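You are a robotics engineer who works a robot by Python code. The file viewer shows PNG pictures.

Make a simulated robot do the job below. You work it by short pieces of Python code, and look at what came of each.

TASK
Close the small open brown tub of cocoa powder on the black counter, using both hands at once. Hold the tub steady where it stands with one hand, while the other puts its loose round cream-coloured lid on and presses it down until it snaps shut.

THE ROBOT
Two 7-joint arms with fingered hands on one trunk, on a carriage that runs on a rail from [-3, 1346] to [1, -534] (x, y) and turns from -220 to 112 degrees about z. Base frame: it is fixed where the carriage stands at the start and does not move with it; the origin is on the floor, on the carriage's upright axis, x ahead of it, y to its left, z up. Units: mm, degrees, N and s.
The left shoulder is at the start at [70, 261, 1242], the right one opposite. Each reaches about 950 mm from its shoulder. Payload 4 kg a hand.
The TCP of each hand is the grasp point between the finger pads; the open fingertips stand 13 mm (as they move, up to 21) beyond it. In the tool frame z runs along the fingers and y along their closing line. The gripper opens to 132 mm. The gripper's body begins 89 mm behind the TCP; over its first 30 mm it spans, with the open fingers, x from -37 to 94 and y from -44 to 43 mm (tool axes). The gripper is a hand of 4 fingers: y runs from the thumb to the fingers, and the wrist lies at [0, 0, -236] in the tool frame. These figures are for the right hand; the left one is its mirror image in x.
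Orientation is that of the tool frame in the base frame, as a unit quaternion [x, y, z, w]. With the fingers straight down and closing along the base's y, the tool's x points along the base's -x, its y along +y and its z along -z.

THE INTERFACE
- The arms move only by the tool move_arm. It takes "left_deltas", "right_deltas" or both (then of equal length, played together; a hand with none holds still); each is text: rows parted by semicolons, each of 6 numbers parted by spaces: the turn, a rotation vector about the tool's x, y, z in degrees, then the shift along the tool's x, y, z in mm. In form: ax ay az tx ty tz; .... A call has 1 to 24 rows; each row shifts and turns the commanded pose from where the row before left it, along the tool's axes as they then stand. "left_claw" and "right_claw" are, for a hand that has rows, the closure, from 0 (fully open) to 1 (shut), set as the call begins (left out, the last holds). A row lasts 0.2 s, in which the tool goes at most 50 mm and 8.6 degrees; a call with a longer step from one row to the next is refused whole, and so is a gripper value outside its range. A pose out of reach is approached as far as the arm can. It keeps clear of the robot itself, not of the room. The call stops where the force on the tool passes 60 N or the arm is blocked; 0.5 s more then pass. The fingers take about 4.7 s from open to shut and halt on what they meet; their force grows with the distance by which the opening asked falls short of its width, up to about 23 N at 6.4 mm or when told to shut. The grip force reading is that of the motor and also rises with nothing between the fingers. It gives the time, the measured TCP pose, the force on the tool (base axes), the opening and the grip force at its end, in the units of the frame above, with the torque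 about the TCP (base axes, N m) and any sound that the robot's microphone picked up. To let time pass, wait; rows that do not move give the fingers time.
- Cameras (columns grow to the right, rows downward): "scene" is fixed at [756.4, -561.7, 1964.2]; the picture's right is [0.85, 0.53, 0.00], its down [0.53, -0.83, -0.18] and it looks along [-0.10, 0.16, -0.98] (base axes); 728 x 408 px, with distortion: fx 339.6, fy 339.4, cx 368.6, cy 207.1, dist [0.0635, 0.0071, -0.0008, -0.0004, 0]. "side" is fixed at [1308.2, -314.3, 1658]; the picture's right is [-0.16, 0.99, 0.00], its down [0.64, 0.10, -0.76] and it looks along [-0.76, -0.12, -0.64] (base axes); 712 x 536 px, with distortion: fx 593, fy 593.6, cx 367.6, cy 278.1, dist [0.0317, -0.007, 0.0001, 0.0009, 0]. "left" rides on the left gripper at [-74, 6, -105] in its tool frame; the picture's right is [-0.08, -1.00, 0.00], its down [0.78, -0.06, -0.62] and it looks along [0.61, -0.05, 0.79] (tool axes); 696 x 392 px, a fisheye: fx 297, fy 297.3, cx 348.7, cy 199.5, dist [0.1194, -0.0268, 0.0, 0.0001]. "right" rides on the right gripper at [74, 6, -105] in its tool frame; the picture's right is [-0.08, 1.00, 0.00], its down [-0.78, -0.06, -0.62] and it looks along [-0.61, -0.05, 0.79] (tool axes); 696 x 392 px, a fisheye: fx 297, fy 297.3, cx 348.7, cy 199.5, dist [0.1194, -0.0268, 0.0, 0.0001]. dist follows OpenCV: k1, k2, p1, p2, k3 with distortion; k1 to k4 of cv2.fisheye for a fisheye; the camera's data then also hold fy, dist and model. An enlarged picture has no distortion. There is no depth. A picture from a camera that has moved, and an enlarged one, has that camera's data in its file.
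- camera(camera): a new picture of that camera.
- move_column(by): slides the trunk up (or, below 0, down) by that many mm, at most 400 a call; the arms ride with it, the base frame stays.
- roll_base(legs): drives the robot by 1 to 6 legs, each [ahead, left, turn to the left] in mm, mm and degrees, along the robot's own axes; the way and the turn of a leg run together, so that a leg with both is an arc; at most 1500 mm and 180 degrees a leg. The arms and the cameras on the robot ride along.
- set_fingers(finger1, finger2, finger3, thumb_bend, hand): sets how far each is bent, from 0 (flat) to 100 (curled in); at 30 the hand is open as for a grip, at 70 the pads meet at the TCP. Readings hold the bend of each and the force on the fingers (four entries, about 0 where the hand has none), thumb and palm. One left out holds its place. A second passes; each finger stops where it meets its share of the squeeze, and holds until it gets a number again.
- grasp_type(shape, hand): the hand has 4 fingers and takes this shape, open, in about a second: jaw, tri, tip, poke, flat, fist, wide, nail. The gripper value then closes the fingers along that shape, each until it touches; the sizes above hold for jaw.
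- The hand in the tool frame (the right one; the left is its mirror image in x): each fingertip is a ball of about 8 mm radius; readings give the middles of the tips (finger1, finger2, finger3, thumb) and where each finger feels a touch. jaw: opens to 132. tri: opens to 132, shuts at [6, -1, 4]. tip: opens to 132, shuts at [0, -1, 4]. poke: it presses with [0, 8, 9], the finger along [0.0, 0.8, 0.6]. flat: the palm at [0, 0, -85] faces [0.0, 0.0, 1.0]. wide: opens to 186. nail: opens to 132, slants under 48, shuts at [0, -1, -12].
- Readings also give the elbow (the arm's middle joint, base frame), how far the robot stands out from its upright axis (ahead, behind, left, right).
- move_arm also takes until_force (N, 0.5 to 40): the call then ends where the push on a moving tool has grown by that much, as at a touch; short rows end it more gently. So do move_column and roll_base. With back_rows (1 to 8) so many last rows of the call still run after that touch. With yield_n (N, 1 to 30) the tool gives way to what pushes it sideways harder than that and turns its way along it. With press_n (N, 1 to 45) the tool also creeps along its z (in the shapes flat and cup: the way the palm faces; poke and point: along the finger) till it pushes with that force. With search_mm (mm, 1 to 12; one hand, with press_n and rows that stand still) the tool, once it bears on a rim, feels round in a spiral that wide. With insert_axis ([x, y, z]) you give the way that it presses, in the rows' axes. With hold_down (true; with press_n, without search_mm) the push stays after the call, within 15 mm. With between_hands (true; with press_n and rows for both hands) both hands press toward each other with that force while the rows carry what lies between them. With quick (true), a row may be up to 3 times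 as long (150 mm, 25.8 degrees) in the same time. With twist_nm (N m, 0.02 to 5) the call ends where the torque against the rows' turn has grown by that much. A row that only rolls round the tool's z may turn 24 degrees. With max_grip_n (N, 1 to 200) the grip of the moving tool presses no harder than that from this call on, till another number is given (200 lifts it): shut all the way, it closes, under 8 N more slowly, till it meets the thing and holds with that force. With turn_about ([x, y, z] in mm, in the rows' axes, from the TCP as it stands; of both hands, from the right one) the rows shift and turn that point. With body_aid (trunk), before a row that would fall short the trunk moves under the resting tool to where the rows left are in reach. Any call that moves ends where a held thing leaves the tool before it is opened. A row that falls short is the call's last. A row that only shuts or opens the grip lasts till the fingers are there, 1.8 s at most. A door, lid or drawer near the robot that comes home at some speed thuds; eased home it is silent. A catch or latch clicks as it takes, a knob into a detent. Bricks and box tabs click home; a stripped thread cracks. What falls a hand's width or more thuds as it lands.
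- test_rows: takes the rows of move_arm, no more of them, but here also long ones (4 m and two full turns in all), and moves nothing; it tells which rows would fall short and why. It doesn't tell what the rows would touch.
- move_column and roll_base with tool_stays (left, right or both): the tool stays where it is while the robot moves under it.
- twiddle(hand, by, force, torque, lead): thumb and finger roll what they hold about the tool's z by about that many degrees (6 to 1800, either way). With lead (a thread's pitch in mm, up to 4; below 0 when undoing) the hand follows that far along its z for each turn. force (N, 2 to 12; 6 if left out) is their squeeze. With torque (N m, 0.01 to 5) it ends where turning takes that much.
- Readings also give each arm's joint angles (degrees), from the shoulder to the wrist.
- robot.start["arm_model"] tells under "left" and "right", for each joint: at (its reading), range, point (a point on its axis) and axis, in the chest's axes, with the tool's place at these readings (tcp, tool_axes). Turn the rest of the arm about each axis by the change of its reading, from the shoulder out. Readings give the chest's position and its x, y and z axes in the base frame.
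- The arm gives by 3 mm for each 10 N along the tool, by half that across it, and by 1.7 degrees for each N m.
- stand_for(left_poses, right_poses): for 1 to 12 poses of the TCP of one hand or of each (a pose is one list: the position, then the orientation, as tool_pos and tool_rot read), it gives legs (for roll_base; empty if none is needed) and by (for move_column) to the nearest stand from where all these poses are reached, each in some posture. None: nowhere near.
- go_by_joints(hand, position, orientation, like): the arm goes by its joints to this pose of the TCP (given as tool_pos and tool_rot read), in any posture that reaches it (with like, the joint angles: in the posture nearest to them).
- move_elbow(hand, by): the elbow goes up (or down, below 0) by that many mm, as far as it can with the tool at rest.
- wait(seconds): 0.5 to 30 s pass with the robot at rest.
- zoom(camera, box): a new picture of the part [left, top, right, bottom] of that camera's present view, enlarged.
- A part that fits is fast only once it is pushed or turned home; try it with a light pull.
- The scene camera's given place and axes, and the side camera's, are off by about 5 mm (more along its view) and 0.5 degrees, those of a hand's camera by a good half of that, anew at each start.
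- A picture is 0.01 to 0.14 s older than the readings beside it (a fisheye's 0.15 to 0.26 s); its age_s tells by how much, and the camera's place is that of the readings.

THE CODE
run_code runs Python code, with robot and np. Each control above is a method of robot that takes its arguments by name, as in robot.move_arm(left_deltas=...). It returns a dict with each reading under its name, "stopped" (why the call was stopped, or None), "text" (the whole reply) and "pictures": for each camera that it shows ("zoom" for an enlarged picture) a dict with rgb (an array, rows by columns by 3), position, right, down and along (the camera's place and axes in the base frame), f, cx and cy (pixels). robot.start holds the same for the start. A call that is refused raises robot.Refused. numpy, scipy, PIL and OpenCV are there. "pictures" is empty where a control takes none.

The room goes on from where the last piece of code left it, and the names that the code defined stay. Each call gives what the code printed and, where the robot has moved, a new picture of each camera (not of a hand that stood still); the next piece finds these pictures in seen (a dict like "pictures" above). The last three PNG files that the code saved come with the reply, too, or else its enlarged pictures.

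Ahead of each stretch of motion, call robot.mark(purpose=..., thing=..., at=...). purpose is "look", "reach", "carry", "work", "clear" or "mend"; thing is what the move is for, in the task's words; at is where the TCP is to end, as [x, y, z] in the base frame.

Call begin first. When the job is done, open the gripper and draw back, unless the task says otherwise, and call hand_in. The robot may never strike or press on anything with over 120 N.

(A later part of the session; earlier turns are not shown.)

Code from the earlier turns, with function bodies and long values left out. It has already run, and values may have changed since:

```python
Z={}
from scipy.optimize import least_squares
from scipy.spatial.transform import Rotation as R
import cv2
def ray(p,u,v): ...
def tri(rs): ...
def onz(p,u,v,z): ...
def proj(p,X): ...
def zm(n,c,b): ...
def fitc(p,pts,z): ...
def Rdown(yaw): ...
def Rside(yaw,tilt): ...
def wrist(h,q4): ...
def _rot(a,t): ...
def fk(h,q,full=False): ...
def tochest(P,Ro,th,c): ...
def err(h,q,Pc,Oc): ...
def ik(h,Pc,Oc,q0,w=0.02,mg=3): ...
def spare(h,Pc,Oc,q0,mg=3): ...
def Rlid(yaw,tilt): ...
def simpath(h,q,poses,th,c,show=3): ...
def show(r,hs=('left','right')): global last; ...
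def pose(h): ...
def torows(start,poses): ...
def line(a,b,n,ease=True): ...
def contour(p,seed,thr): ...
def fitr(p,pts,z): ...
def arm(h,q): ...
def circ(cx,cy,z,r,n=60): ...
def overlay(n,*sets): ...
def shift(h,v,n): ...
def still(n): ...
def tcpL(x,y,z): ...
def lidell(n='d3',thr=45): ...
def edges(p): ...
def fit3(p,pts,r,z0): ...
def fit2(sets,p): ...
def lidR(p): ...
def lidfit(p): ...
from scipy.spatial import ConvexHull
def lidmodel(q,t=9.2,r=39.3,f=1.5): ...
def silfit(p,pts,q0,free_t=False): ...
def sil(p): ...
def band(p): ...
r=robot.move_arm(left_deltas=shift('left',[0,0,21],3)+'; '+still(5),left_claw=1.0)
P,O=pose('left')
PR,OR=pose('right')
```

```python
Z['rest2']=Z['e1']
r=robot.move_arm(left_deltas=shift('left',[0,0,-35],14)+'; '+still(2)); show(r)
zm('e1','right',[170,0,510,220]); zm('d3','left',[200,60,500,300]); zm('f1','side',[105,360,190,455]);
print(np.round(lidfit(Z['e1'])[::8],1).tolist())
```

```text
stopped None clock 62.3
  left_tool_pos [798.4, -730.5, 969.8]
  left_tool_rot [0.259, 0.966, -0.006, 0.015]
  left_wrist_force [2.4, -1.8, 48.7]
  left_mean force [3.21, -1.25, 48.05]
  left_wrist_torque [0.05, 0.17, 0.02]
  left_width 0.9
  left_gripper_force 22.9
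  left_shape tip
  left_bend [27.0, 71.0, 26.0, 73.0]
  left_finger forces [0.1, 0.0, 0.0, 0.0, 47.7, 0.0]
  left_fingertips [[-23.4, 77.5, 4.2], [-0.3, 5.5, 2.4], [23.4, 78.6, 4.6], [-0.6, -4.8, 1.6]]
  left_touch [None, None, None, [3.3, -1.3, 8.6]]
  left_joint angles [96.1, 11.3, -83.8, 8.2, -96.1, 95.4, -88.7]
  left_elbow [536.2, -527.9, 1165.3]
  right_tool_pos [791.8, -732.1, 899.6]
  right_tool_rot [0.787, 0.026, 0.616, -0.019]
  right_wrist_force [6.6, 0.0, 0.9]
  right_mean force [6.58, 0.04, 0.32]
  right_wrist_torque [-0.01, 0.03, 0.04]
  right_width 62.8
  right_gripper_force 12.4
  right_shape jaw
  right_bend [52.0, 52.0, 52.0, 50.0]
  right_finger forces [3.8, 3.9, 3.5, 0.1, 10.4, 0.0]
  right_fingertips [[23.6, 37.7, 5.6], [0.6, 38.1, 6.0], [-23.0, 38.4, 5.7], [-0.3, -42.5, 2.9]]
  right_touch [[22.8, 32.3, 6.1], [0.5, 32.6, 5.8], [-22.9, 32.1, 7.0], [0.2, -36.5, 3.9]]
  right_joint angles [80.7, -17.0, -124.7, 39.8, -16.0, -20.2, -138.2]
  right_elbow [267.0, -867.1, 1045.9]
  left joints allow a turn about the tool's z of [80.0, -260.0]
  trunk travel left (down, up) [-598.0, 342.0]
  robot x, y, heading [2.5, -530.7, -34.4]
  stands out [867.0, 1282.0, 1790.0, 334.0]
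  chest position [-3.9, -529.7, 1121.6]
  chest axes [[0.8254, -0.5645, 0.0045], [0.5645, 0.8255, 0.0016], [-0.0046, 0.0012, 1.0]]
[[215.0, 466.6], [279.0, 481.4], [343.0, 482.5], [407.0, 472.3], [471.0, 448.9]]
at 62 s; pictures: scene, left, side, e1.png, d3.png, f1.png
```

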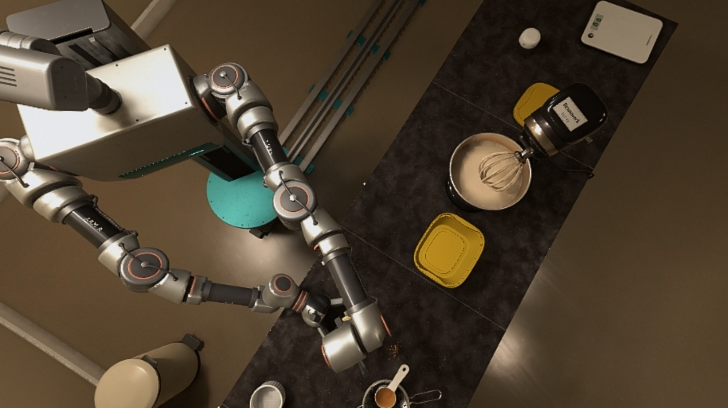

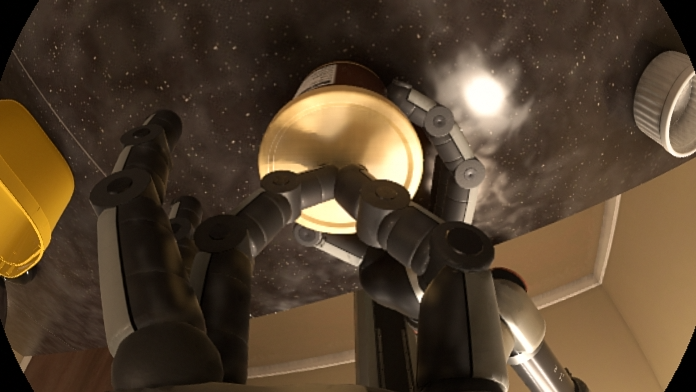

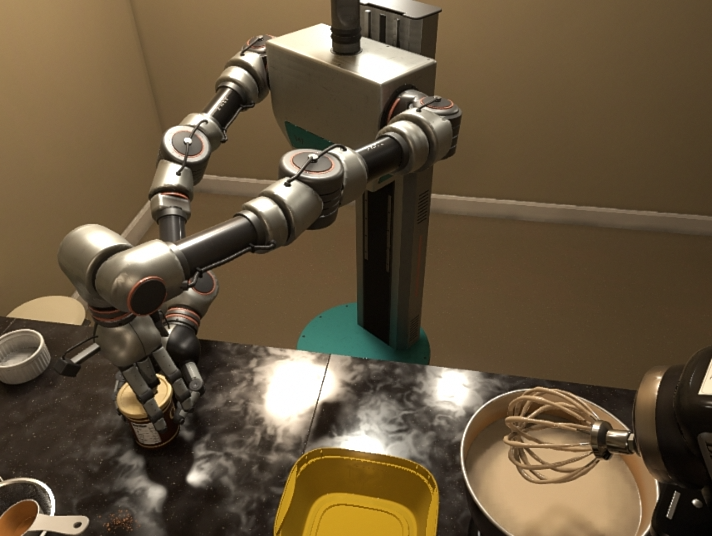

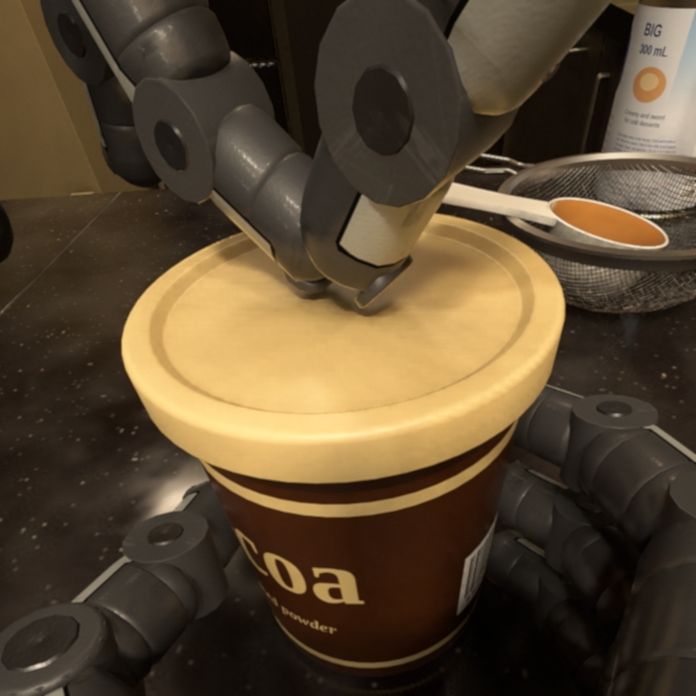

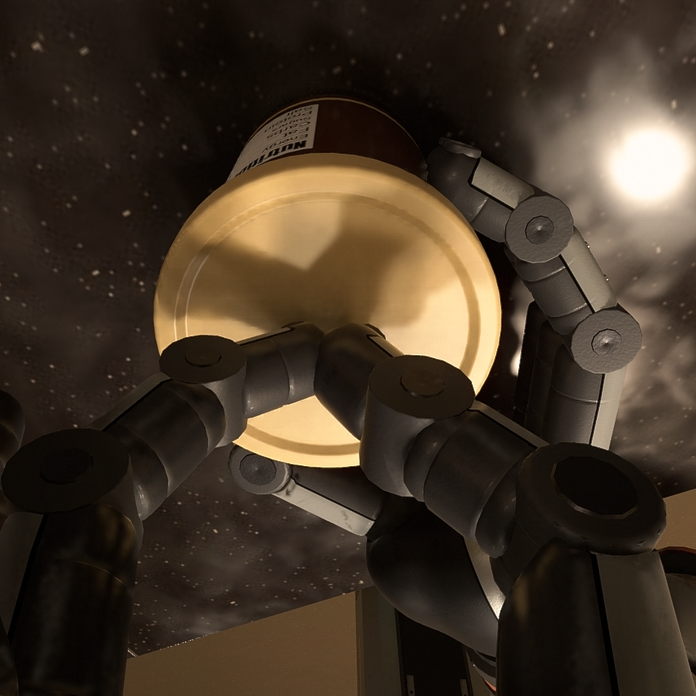

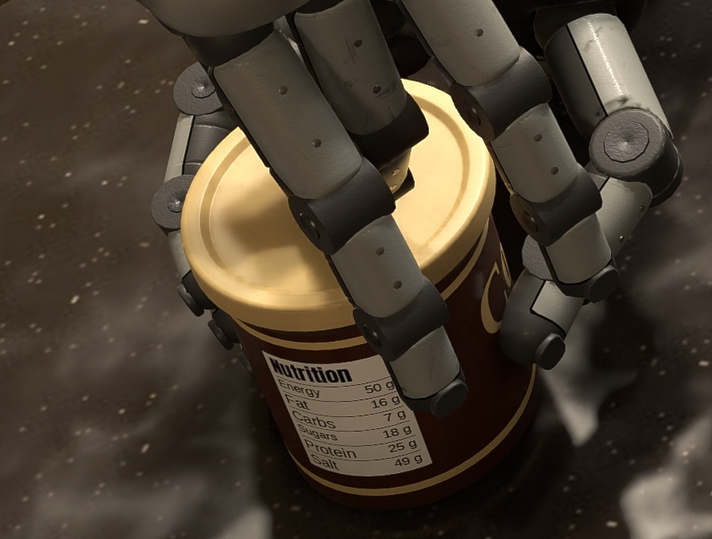

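```python
for n in ('rest','rest2','e1'):
    a=np.array(lidfit(Z[n])); b=np.array(band(Z[n])); us=[230,280,340,400,460]
    print(n,np.round(np.interp(us,*b.T)-np.interp(us,*a.T),2), silfit(Z[n],sil(Z[n]),[799,-731,944,0.1,0.1])[0].tolist(), fit3(Z[n],b,35.3,935)[0])
robot.mark(purpose='work',thing='cream-coloured lid: check with a light pull that it has snapped shut',at=[800.5,-730,959])
r=robot.move_arm(left_deltas=shift('left',[0,0,33],5)); last.update(r); print(r['stopped'],r['left_tool_pos'],r['left_wrist_force'])
r=robot.move_arm(left_deltas=shift('left',[0.2,0.3,-0.5],15),left_claw=0.30); show(r)
zm('e1','right',[170,0,510,220]); zm('d3','left',[200,60,500,300]);
```

```text
rest [19.68 29.98 34.73 35.31 30.85] [798.66, -731.12, 944.94, -0.01, 0.5] [ 798.7 -731.4  932.3]
rest2 [19.77 30.28 35.03 35.73 31.33] [799.86, -732.05, 945.1, 0.04, 0.68] [ 800.  -732.3  932.5]
e1 [18.76 29.47 34.3  35.09 30.83] [799.16, -730.91, 945.02, 0.09, 0.51] [ 799.3 -731.1  932.4]
None [801.3, -730.1, 976.0] [-0.6, -0.1, -0.4]
stopped None clock 68.0
  left_tool_pos [801.2, -730.2, 975.7]
  left_tool_rot [0.259, 0.966, -0.001, 0.01]
  left_wrist_force [0.1, 0.0, 0.0]
  left_mean force [0.06, -0.06, 0.1]
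  left_wrist_torque [-0.04, 0.0, 0.0]
  left_width 91.9
  left_gripper_force 0.1
  left_shape tip
  left_bend [1.0, 42.0, 2.0, 42.0]
  left_finger forces [0.0, 0.0, 0.0, 0.0, 0.1, 0.0]
  left_fingertips [[-22.4, 102.0, -11.6], [-0.4, 54.6, 4.3], [23.1, 100.5, -10.1], [0.4, -55.4, 3.8]]
  left_joint angles [97.3, 8.6, -84.1, 2.7, -96.7, 96.4, -91.6]
  left_elbow [522.6, -542.6, 1170.8]
  right_tool_pos [794.9, -734.2, 899.4]
  right_tool_rot [0.788, 0.024, 0.615, -0.017]
  right_wrist_force [-1.4, 0.6, 3.4]
  right_mean force [-0.58, 0.53, 3.33]
  right_wrist_torque [-0.08, -0.04, 0.0]
  right_width 62.4
  right_gripper_force 11.8
  right_shape jaw
  right_bend [52.0, 52.0, 52.0, 50.0]
  right_finger forces [3.8, 3.8, 3.8, 0.0, 11.9, 0.0]
  right_fingertips [[23.6, 37.7, 5.6], [0.6, 38.1, 6.0], [-23.0, 38.4, 5.7], [-0.3, -42.5, 2.9]]
  right_touch [[23.0, 31.4, 5.6], [0.4, 32.4, 6.0], [-23.3, 31.9, 6.4], [0.6, -36.1, 4.1]]
  right_joint angles [81.3, -16.6, -124.8, 41.1, -15.4, -20.9, -138.4]
  right_elbow [270.9, -872.7, 1053.5]
  left joints allow a turn about the tool's z of [70.0, -260.0]
  trunk travel left (down, up) [-598.0, 342.0]
  robot x, y, heading [2.5, -530.7, -34.4]
  stands out [871.0, 1282.0, 1790.0, 333.0]
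  chest position [0.3, -531.5, 1121.3]
  chest axes [[0.8255, -0.5645, 0.0006], [0.5645, 0.8255, 0.0001], [-0.0005, 0.0002, 1.0]]
at 68 s; pictures: scene, left, side, e1.png, d3.png
```

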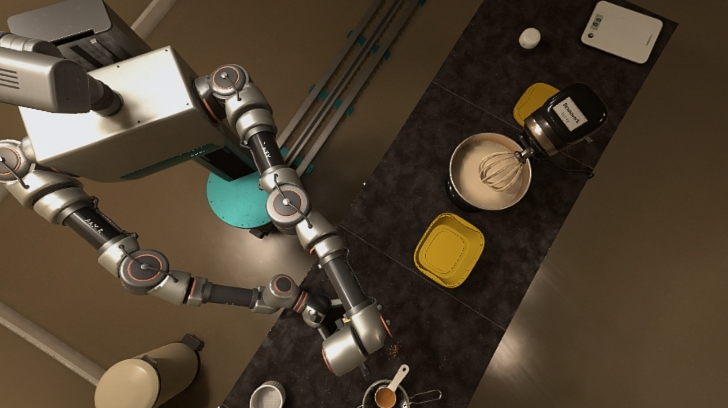

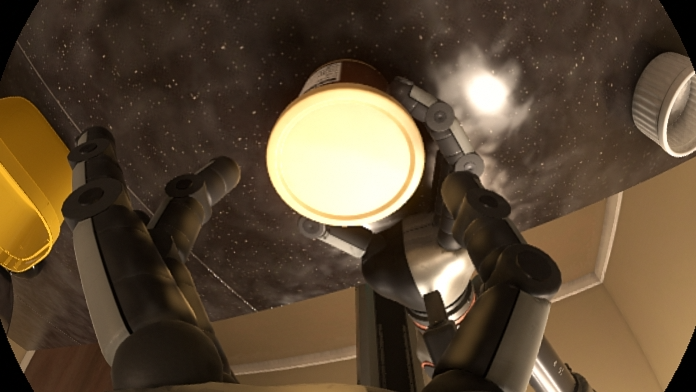

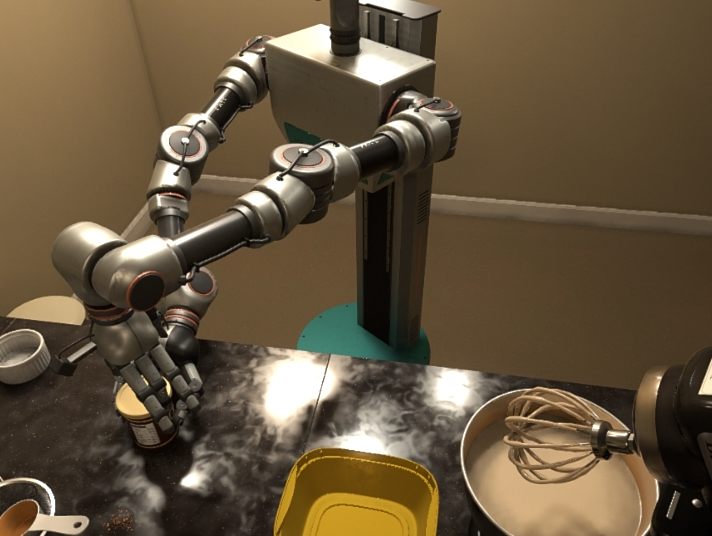

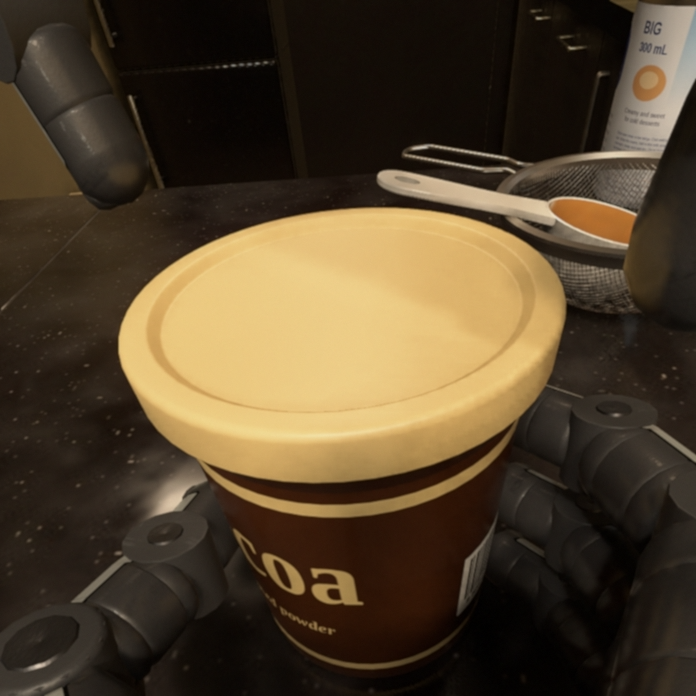

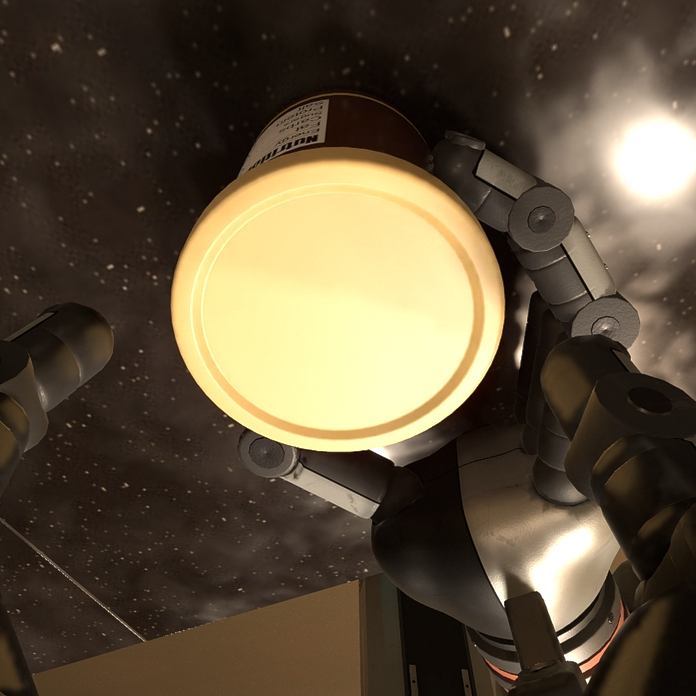

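```python
r=robot.move_arm(left_deltas=shift('left',[0,0.5,-17.3],5),until_force=3); last.update(r); print(r['stopped'],r['left_tool_pos'],r['left_wrist_force'])
r=robot.move_arm(left_deltas=still(3),left_claw=1.0,max_grip_n=8); last.update(r); print(r['stopped'],r['left_tool_pos'],r['left_mean force'],r['right_mean force'],r['left_width'],r['left_touch'],r['left_finger forces'])
zm('pre','right',[170,0,510,220])
r=robot.move_arm(left_deltas=shift('left',[0,0,3.5],3)+'; '+still(3)); show(r)
zm('e1','right',[170,0,510,220]); zm('f1','side',[105,360,190,455]);
for n in ('pre','e1'):
    a=np.array(lidfit(Z[n])); b=np.array(band(Z[n])); us=[230,280,340,400,460]
    print(n,np.round(np.interp(us,*b.T)-np.interp(us,*a.T),2))
```

```text
None [802.8, -728.6, 959.5] [-0.3, 0.3, 0.0]
None [803.3, -729.1, 959.0] [-0.31, 0.37, 0.6] [-0.15, 0.28, 3.62] 73.1 [None, [-0.3, 36.8, 4.9], None, [0.0, -42.4, 4.0]] [0.0, 7.8, 0.1, 0.0, 7.7, 0.1]
stopped None clock 73.5
  left_tool_pos [803.6, -730.1, 961.4]
  left_tool_rot [0.258, 0.966, 0.0, 0.009]
  left_wrist_force [-0.7, 0.0, -4.2]
  left_mean force [-0.46, 0.2, -4.01]
  left_wrist_torque [0.06, 0.05, 0.0]
  left_width 84.1
  left_gripper_force 8.5
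  left_shape tip
  left_bend [27.0, 49.0, 27.0, 42.0]
  left_finger forces [0.0, 7.4, 0.0, 0.0, 7.6, 0.0]
  left_fingertips [[-22.8, 77.5, 4.1], [0.5, 43.3, 4.9], [23.2, 77.0, 3.6], [-0.2, -49.0, 3.8]]
  left_touch [None, [0.0, 37.2, 5.5], None, [0.6, -41.4, 3.6]]
  left_joint angles [95.9, 10.0, -84.1, 5.5, -96.6, 95.4, -90.1]
  left_elbow [530.1, -536.5, 1163.7]
  right_tool_pos [795.5, -734.6, 899.5]
  right_tool_rot [0.788, 0.024, 0.615, -0.018]
  right_wrist_force [0.1, 1.1, 4.2]
  right_mean force [0.19, -0.09, 4.6]
  right_wrist_torque [0.0, -0.02, 0.01]
  right_width 62.4
  right_gripper_force 11.6
  right_shape jaw
  right_bend [52.0, 52.0, 52.0, 50.0]
  right_finger forces [4.0, 3.9, 3.9, 0.0, 11.8, 0.0]
  right_fingertips [[23.6, 37.7, 5.6], [0.6, 38.1, 6.0], [-23.0, 38.4, 5.7], [-0.3, -42.5, 2.9]]
  right_touch [[23.1, 32.2, 6.3], [0.2, 31.9, 6.8], [-22.7, 32.0, 5.7], [0.3, -35.7, 3.9]]
  right_joint angles [81.3, -16.6, -124.8, 41.0, -15.4, -20.9, -138.5]
  right_elbow [266.9, -872.9, 1050.8]
  left joints allow a turn about the tool's z of [80.0, -260.0]
  trunk travel left (down, up) [-598.0, 342.0]
  robot x, y, heading [2.5, -530.7, -34.4]
  stands out [872.0, 1282.0, 1790.0, 333.0]
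  chest position [0.7, -531.6, 1121.3]
  chest axes [[0.8254, -0.5645, 0.0001], [0.5645, 0.8254, 0.0], [-0.0001, 0.0, 1.0]]
pre [19.83 30.53 35.28 35.99 31.44]
e1 [21.04 31.59 36.41 37.08 32.74]
at 74 s; pictures: scene, left, side, pre.png, e1.png, f1.png
```

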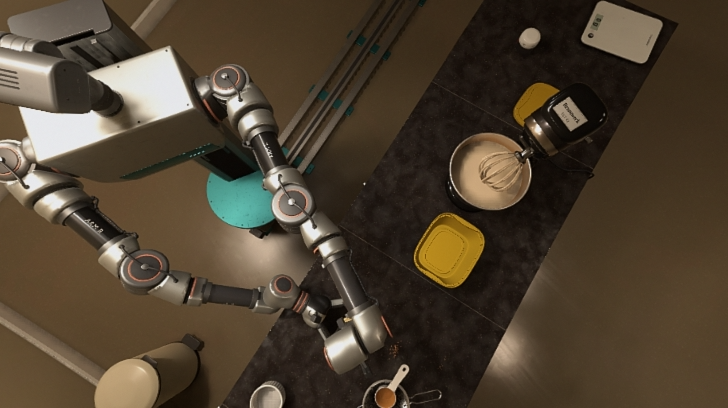

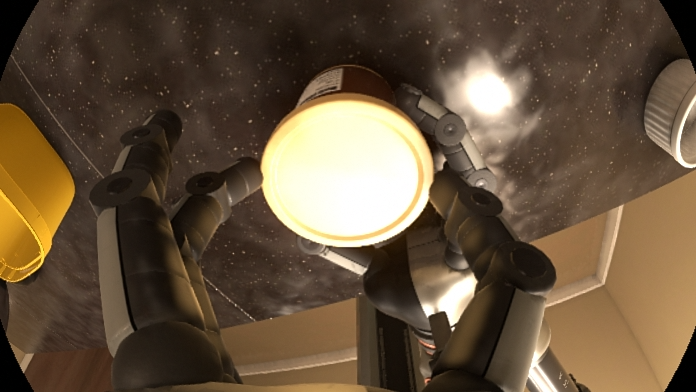

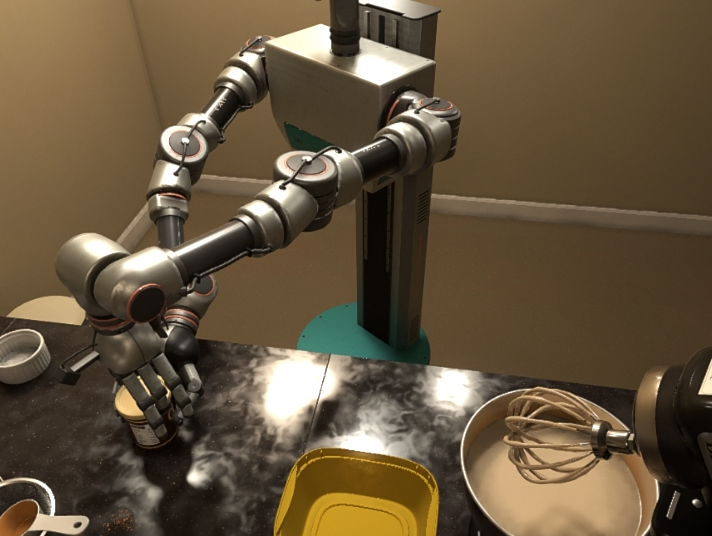

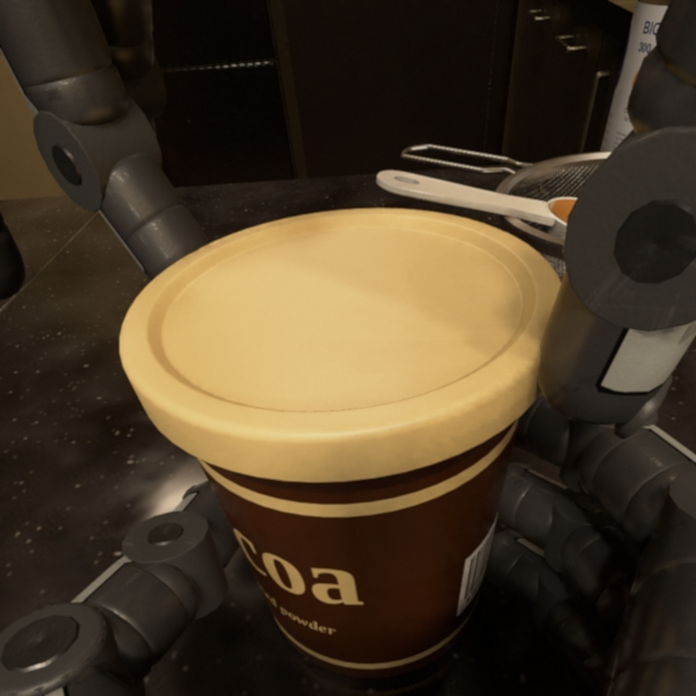

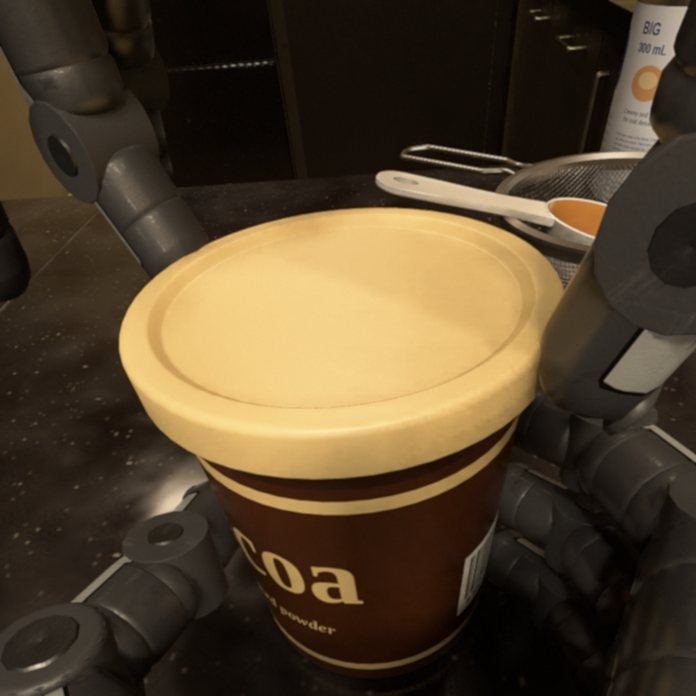

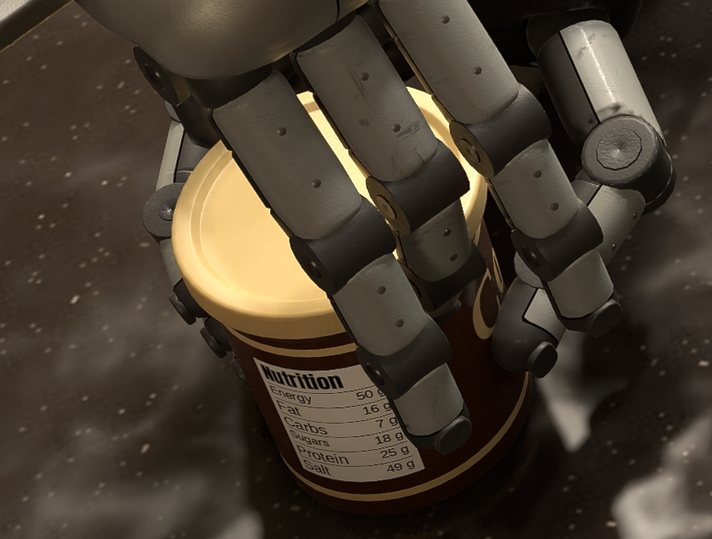

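```python
robot.mark(purpose='clear',thing='closed tub of cocoa powder',at=[690,-545,1060])
r=robot.move_arm(left_deltas=shift('left',[-1,0,-3],2)); last.update(r); print(r['stopped'],r['left_wrist_force'])
r=robot.move_arm(left_deltas=still(5),left_claw=0.22); last.update(r); print(r['stopped'],r['left_width'],r['left_finger forces'],r['left_fingertips'])
P0,O=pose('left'); PR,OR=pose('right')
B=np.array([P0,P0+[-6,3,75],[775,-670,1050],[690,-545,1060]])
n=18; s=np.linspace(0,1,n+1)[1:]; s=0.6*(0.5-0.5*np.cos(np.pi*s))+0.4*s
O1=Rlid(-26,10); rv=(O.inv()*O1).as_rotvec()
pl=[(np.array([(1-t)**3,3*t*(1-t)**2,3*t*t*(1-t),t**3])@B,O*R.from_rotvec(rv*t)) for t in s]
pr=[(PR,OR)]*7+line((PR,OR),(PR+OR.apply([18,0,-140]),OR),11)
L=torows((P0,O),pl); Rr=torows((PR,OR),pr)
t=robot.test_rows(left_deltas=L,right_deltas=Rr)['text']; print(t)
if t.startswith('every row') and max(r['left_finger forces'])<0.5 and r['left_width']>90:
    r=robot.move_arm(left_deltas=L,right_deltas=Rr,left_claw=0.0,right_claw=0.0); show(r)
zm('z1','side',[100,360,200,470]); zm('z2','scene',[330,305,375,355]); zm('z3','right',[230,0,470,180])
```

```text
None [-1.2, -0.3, 0.1]
None 103.0 [0.0, 0.0, 0.1, 0.1, 0.1, 0.1] [[-23.1, 103.1, -11.0], [0.2, 58.4, 4.5], [23.3, 99.2, -9.5], [0.3, -61.3, 4.5]]
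every row is in reach
left fingertips at the last pose, as now bent (base frame): [[753.0, -462.0, 1078.0], [716.0, -493.0, 1057.0], [711.0, -446.0, 1067.0], [663.0, -600.0, 1058.0]]
right fingertips at the last pose, as now bent (base frame): [[678.0, -779.0, 971.0], [673.0, -780.0, 949.0], [667.0, -780.0, 926.0], [664.0, -699.0, 949.0]]
stopped None clock 81.0
  left_tool_pos [688.3, -546.3, 1060.7]
  left_tool_rot [0.225, 0.97, -0.017, 0.086]
  left_wrist_force [-0.3, -0.4, 0.7]
  left_wrist_torque [0.03, 0.02, 0.0]
  left_width 131.9
  left_gripper_force 0.1
  left_shape tip
  left_bend [1.0, 30.0, 4.0, 28.0]
  left_finger forces [0.0, 0.0, 0.0, 0.1, 0.0, 0.1]
  left_fingertips [[-23.1, 103.1, -11.0], [-0.3, 74.0, 5.2], [23.3, 99.2, -9.5], [0.0, -75.7, 4.2]]
  left_joint angles [99.8, 57.2, -75.0, 87.0, -92.3, 105.7, -52.7]
  left_elbow [556.6, -234.6, 1169.7]
  right_tool_pos [665.1, -741.9, 949.8]
  right_tool_rot [0.788, 0.025, 0.615, -0.019]
  right_wrist_force [0.2, 0.5, -1.3]
  right_wrist_torque [0.01, 0.0, 0.01]
  right_width 132.1
  right_gripper_force 0.1
  right_shape jaw
  right_bend [30.0, 30.0, 30.0, 30.0]
  right_finger forces [0.0, 0.0, 0.0, 0.0, 0.1, 0.0]
  right_fingertips [[23.3, 73.6, 5.5], [0.1, 74.0, 5.8], [-22.8, 73.4, 4.9], [-0.1, -76.1, 4.0]]
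  right_joint angles [97.4, 1.1, -126.9, 90.6, -7.4, -46.8, -142.8]
  right_elbow [229.7, -981.5, 1152.0]
  left joints allow a turn about the tool's z of [120.0, -220.0]
  right joints allow a turn about the tool's z of [200.0, -60.0]
  trunk travel left (down, up) [-598.0, 342.0]
  robot x, y, heading [2.5, -530.7, -34.4]
  stands out [733.0, 1282.0, 1790.0, 332.0]
  chest position [0.9, -531.7, 1120.9]
  chest axes [[0.8255, -0.5645, -0.0001], [0.5645, 0.8255, 0.0], [0.0, 0.0, 1.0]]
at 81 s; pictures: scene, right, left, side, z1.png, z2.png, z3.png
```

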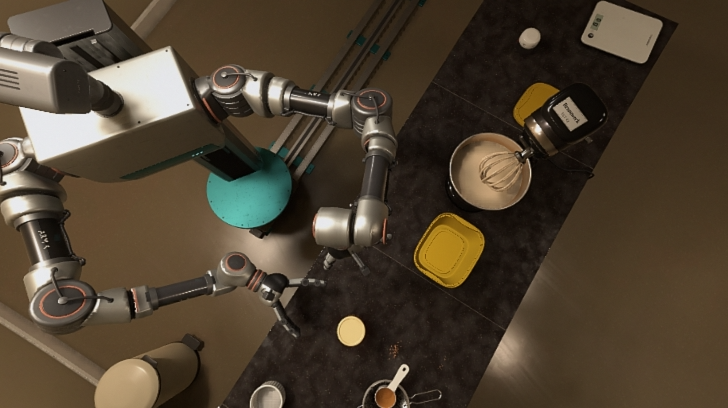

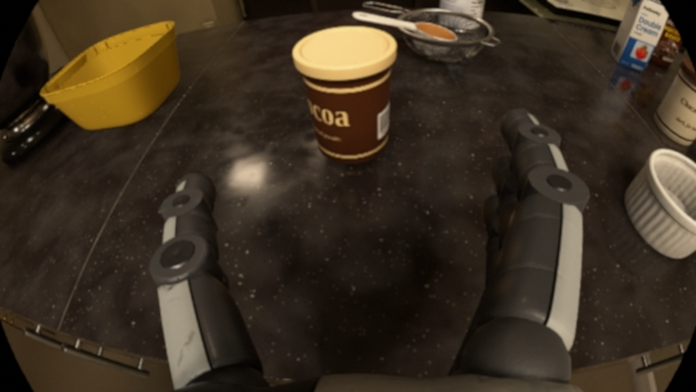

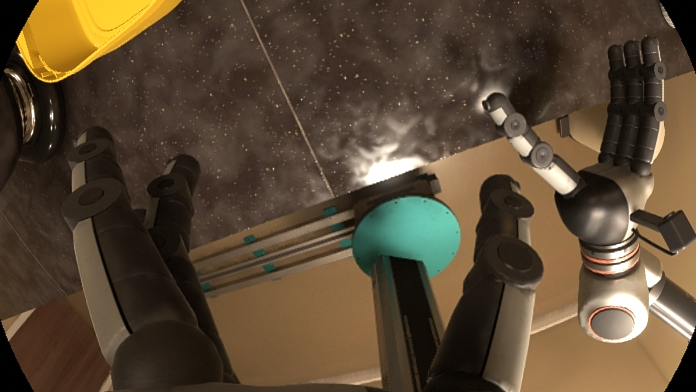

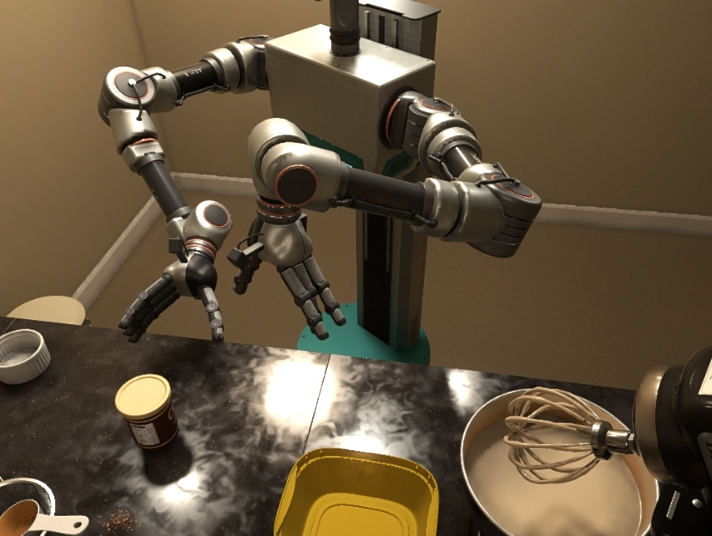

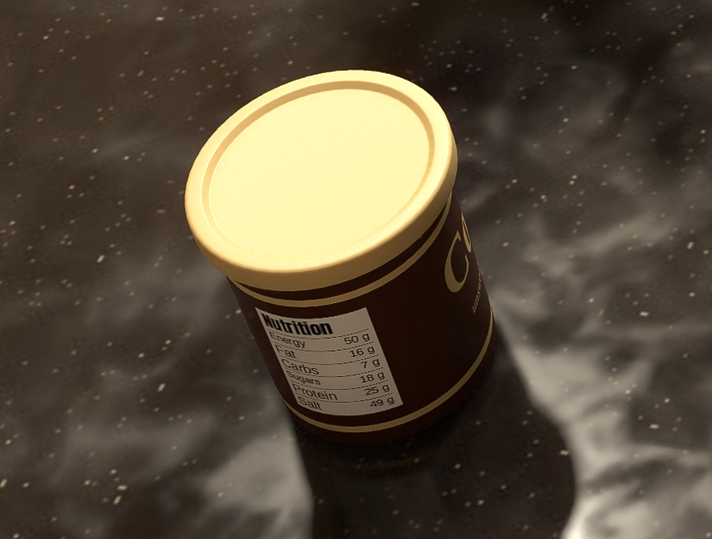

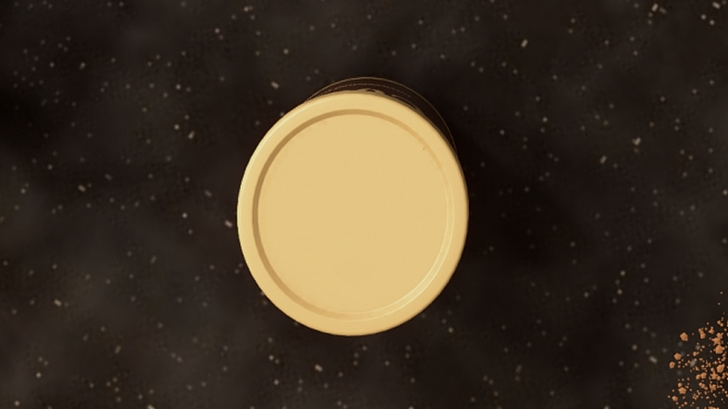

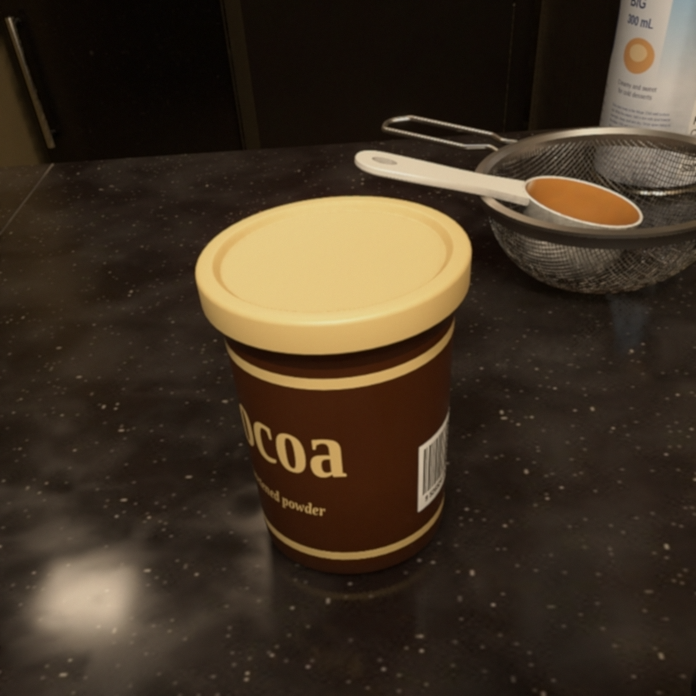

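Request:
hand_in()

```text
Handed in.
```

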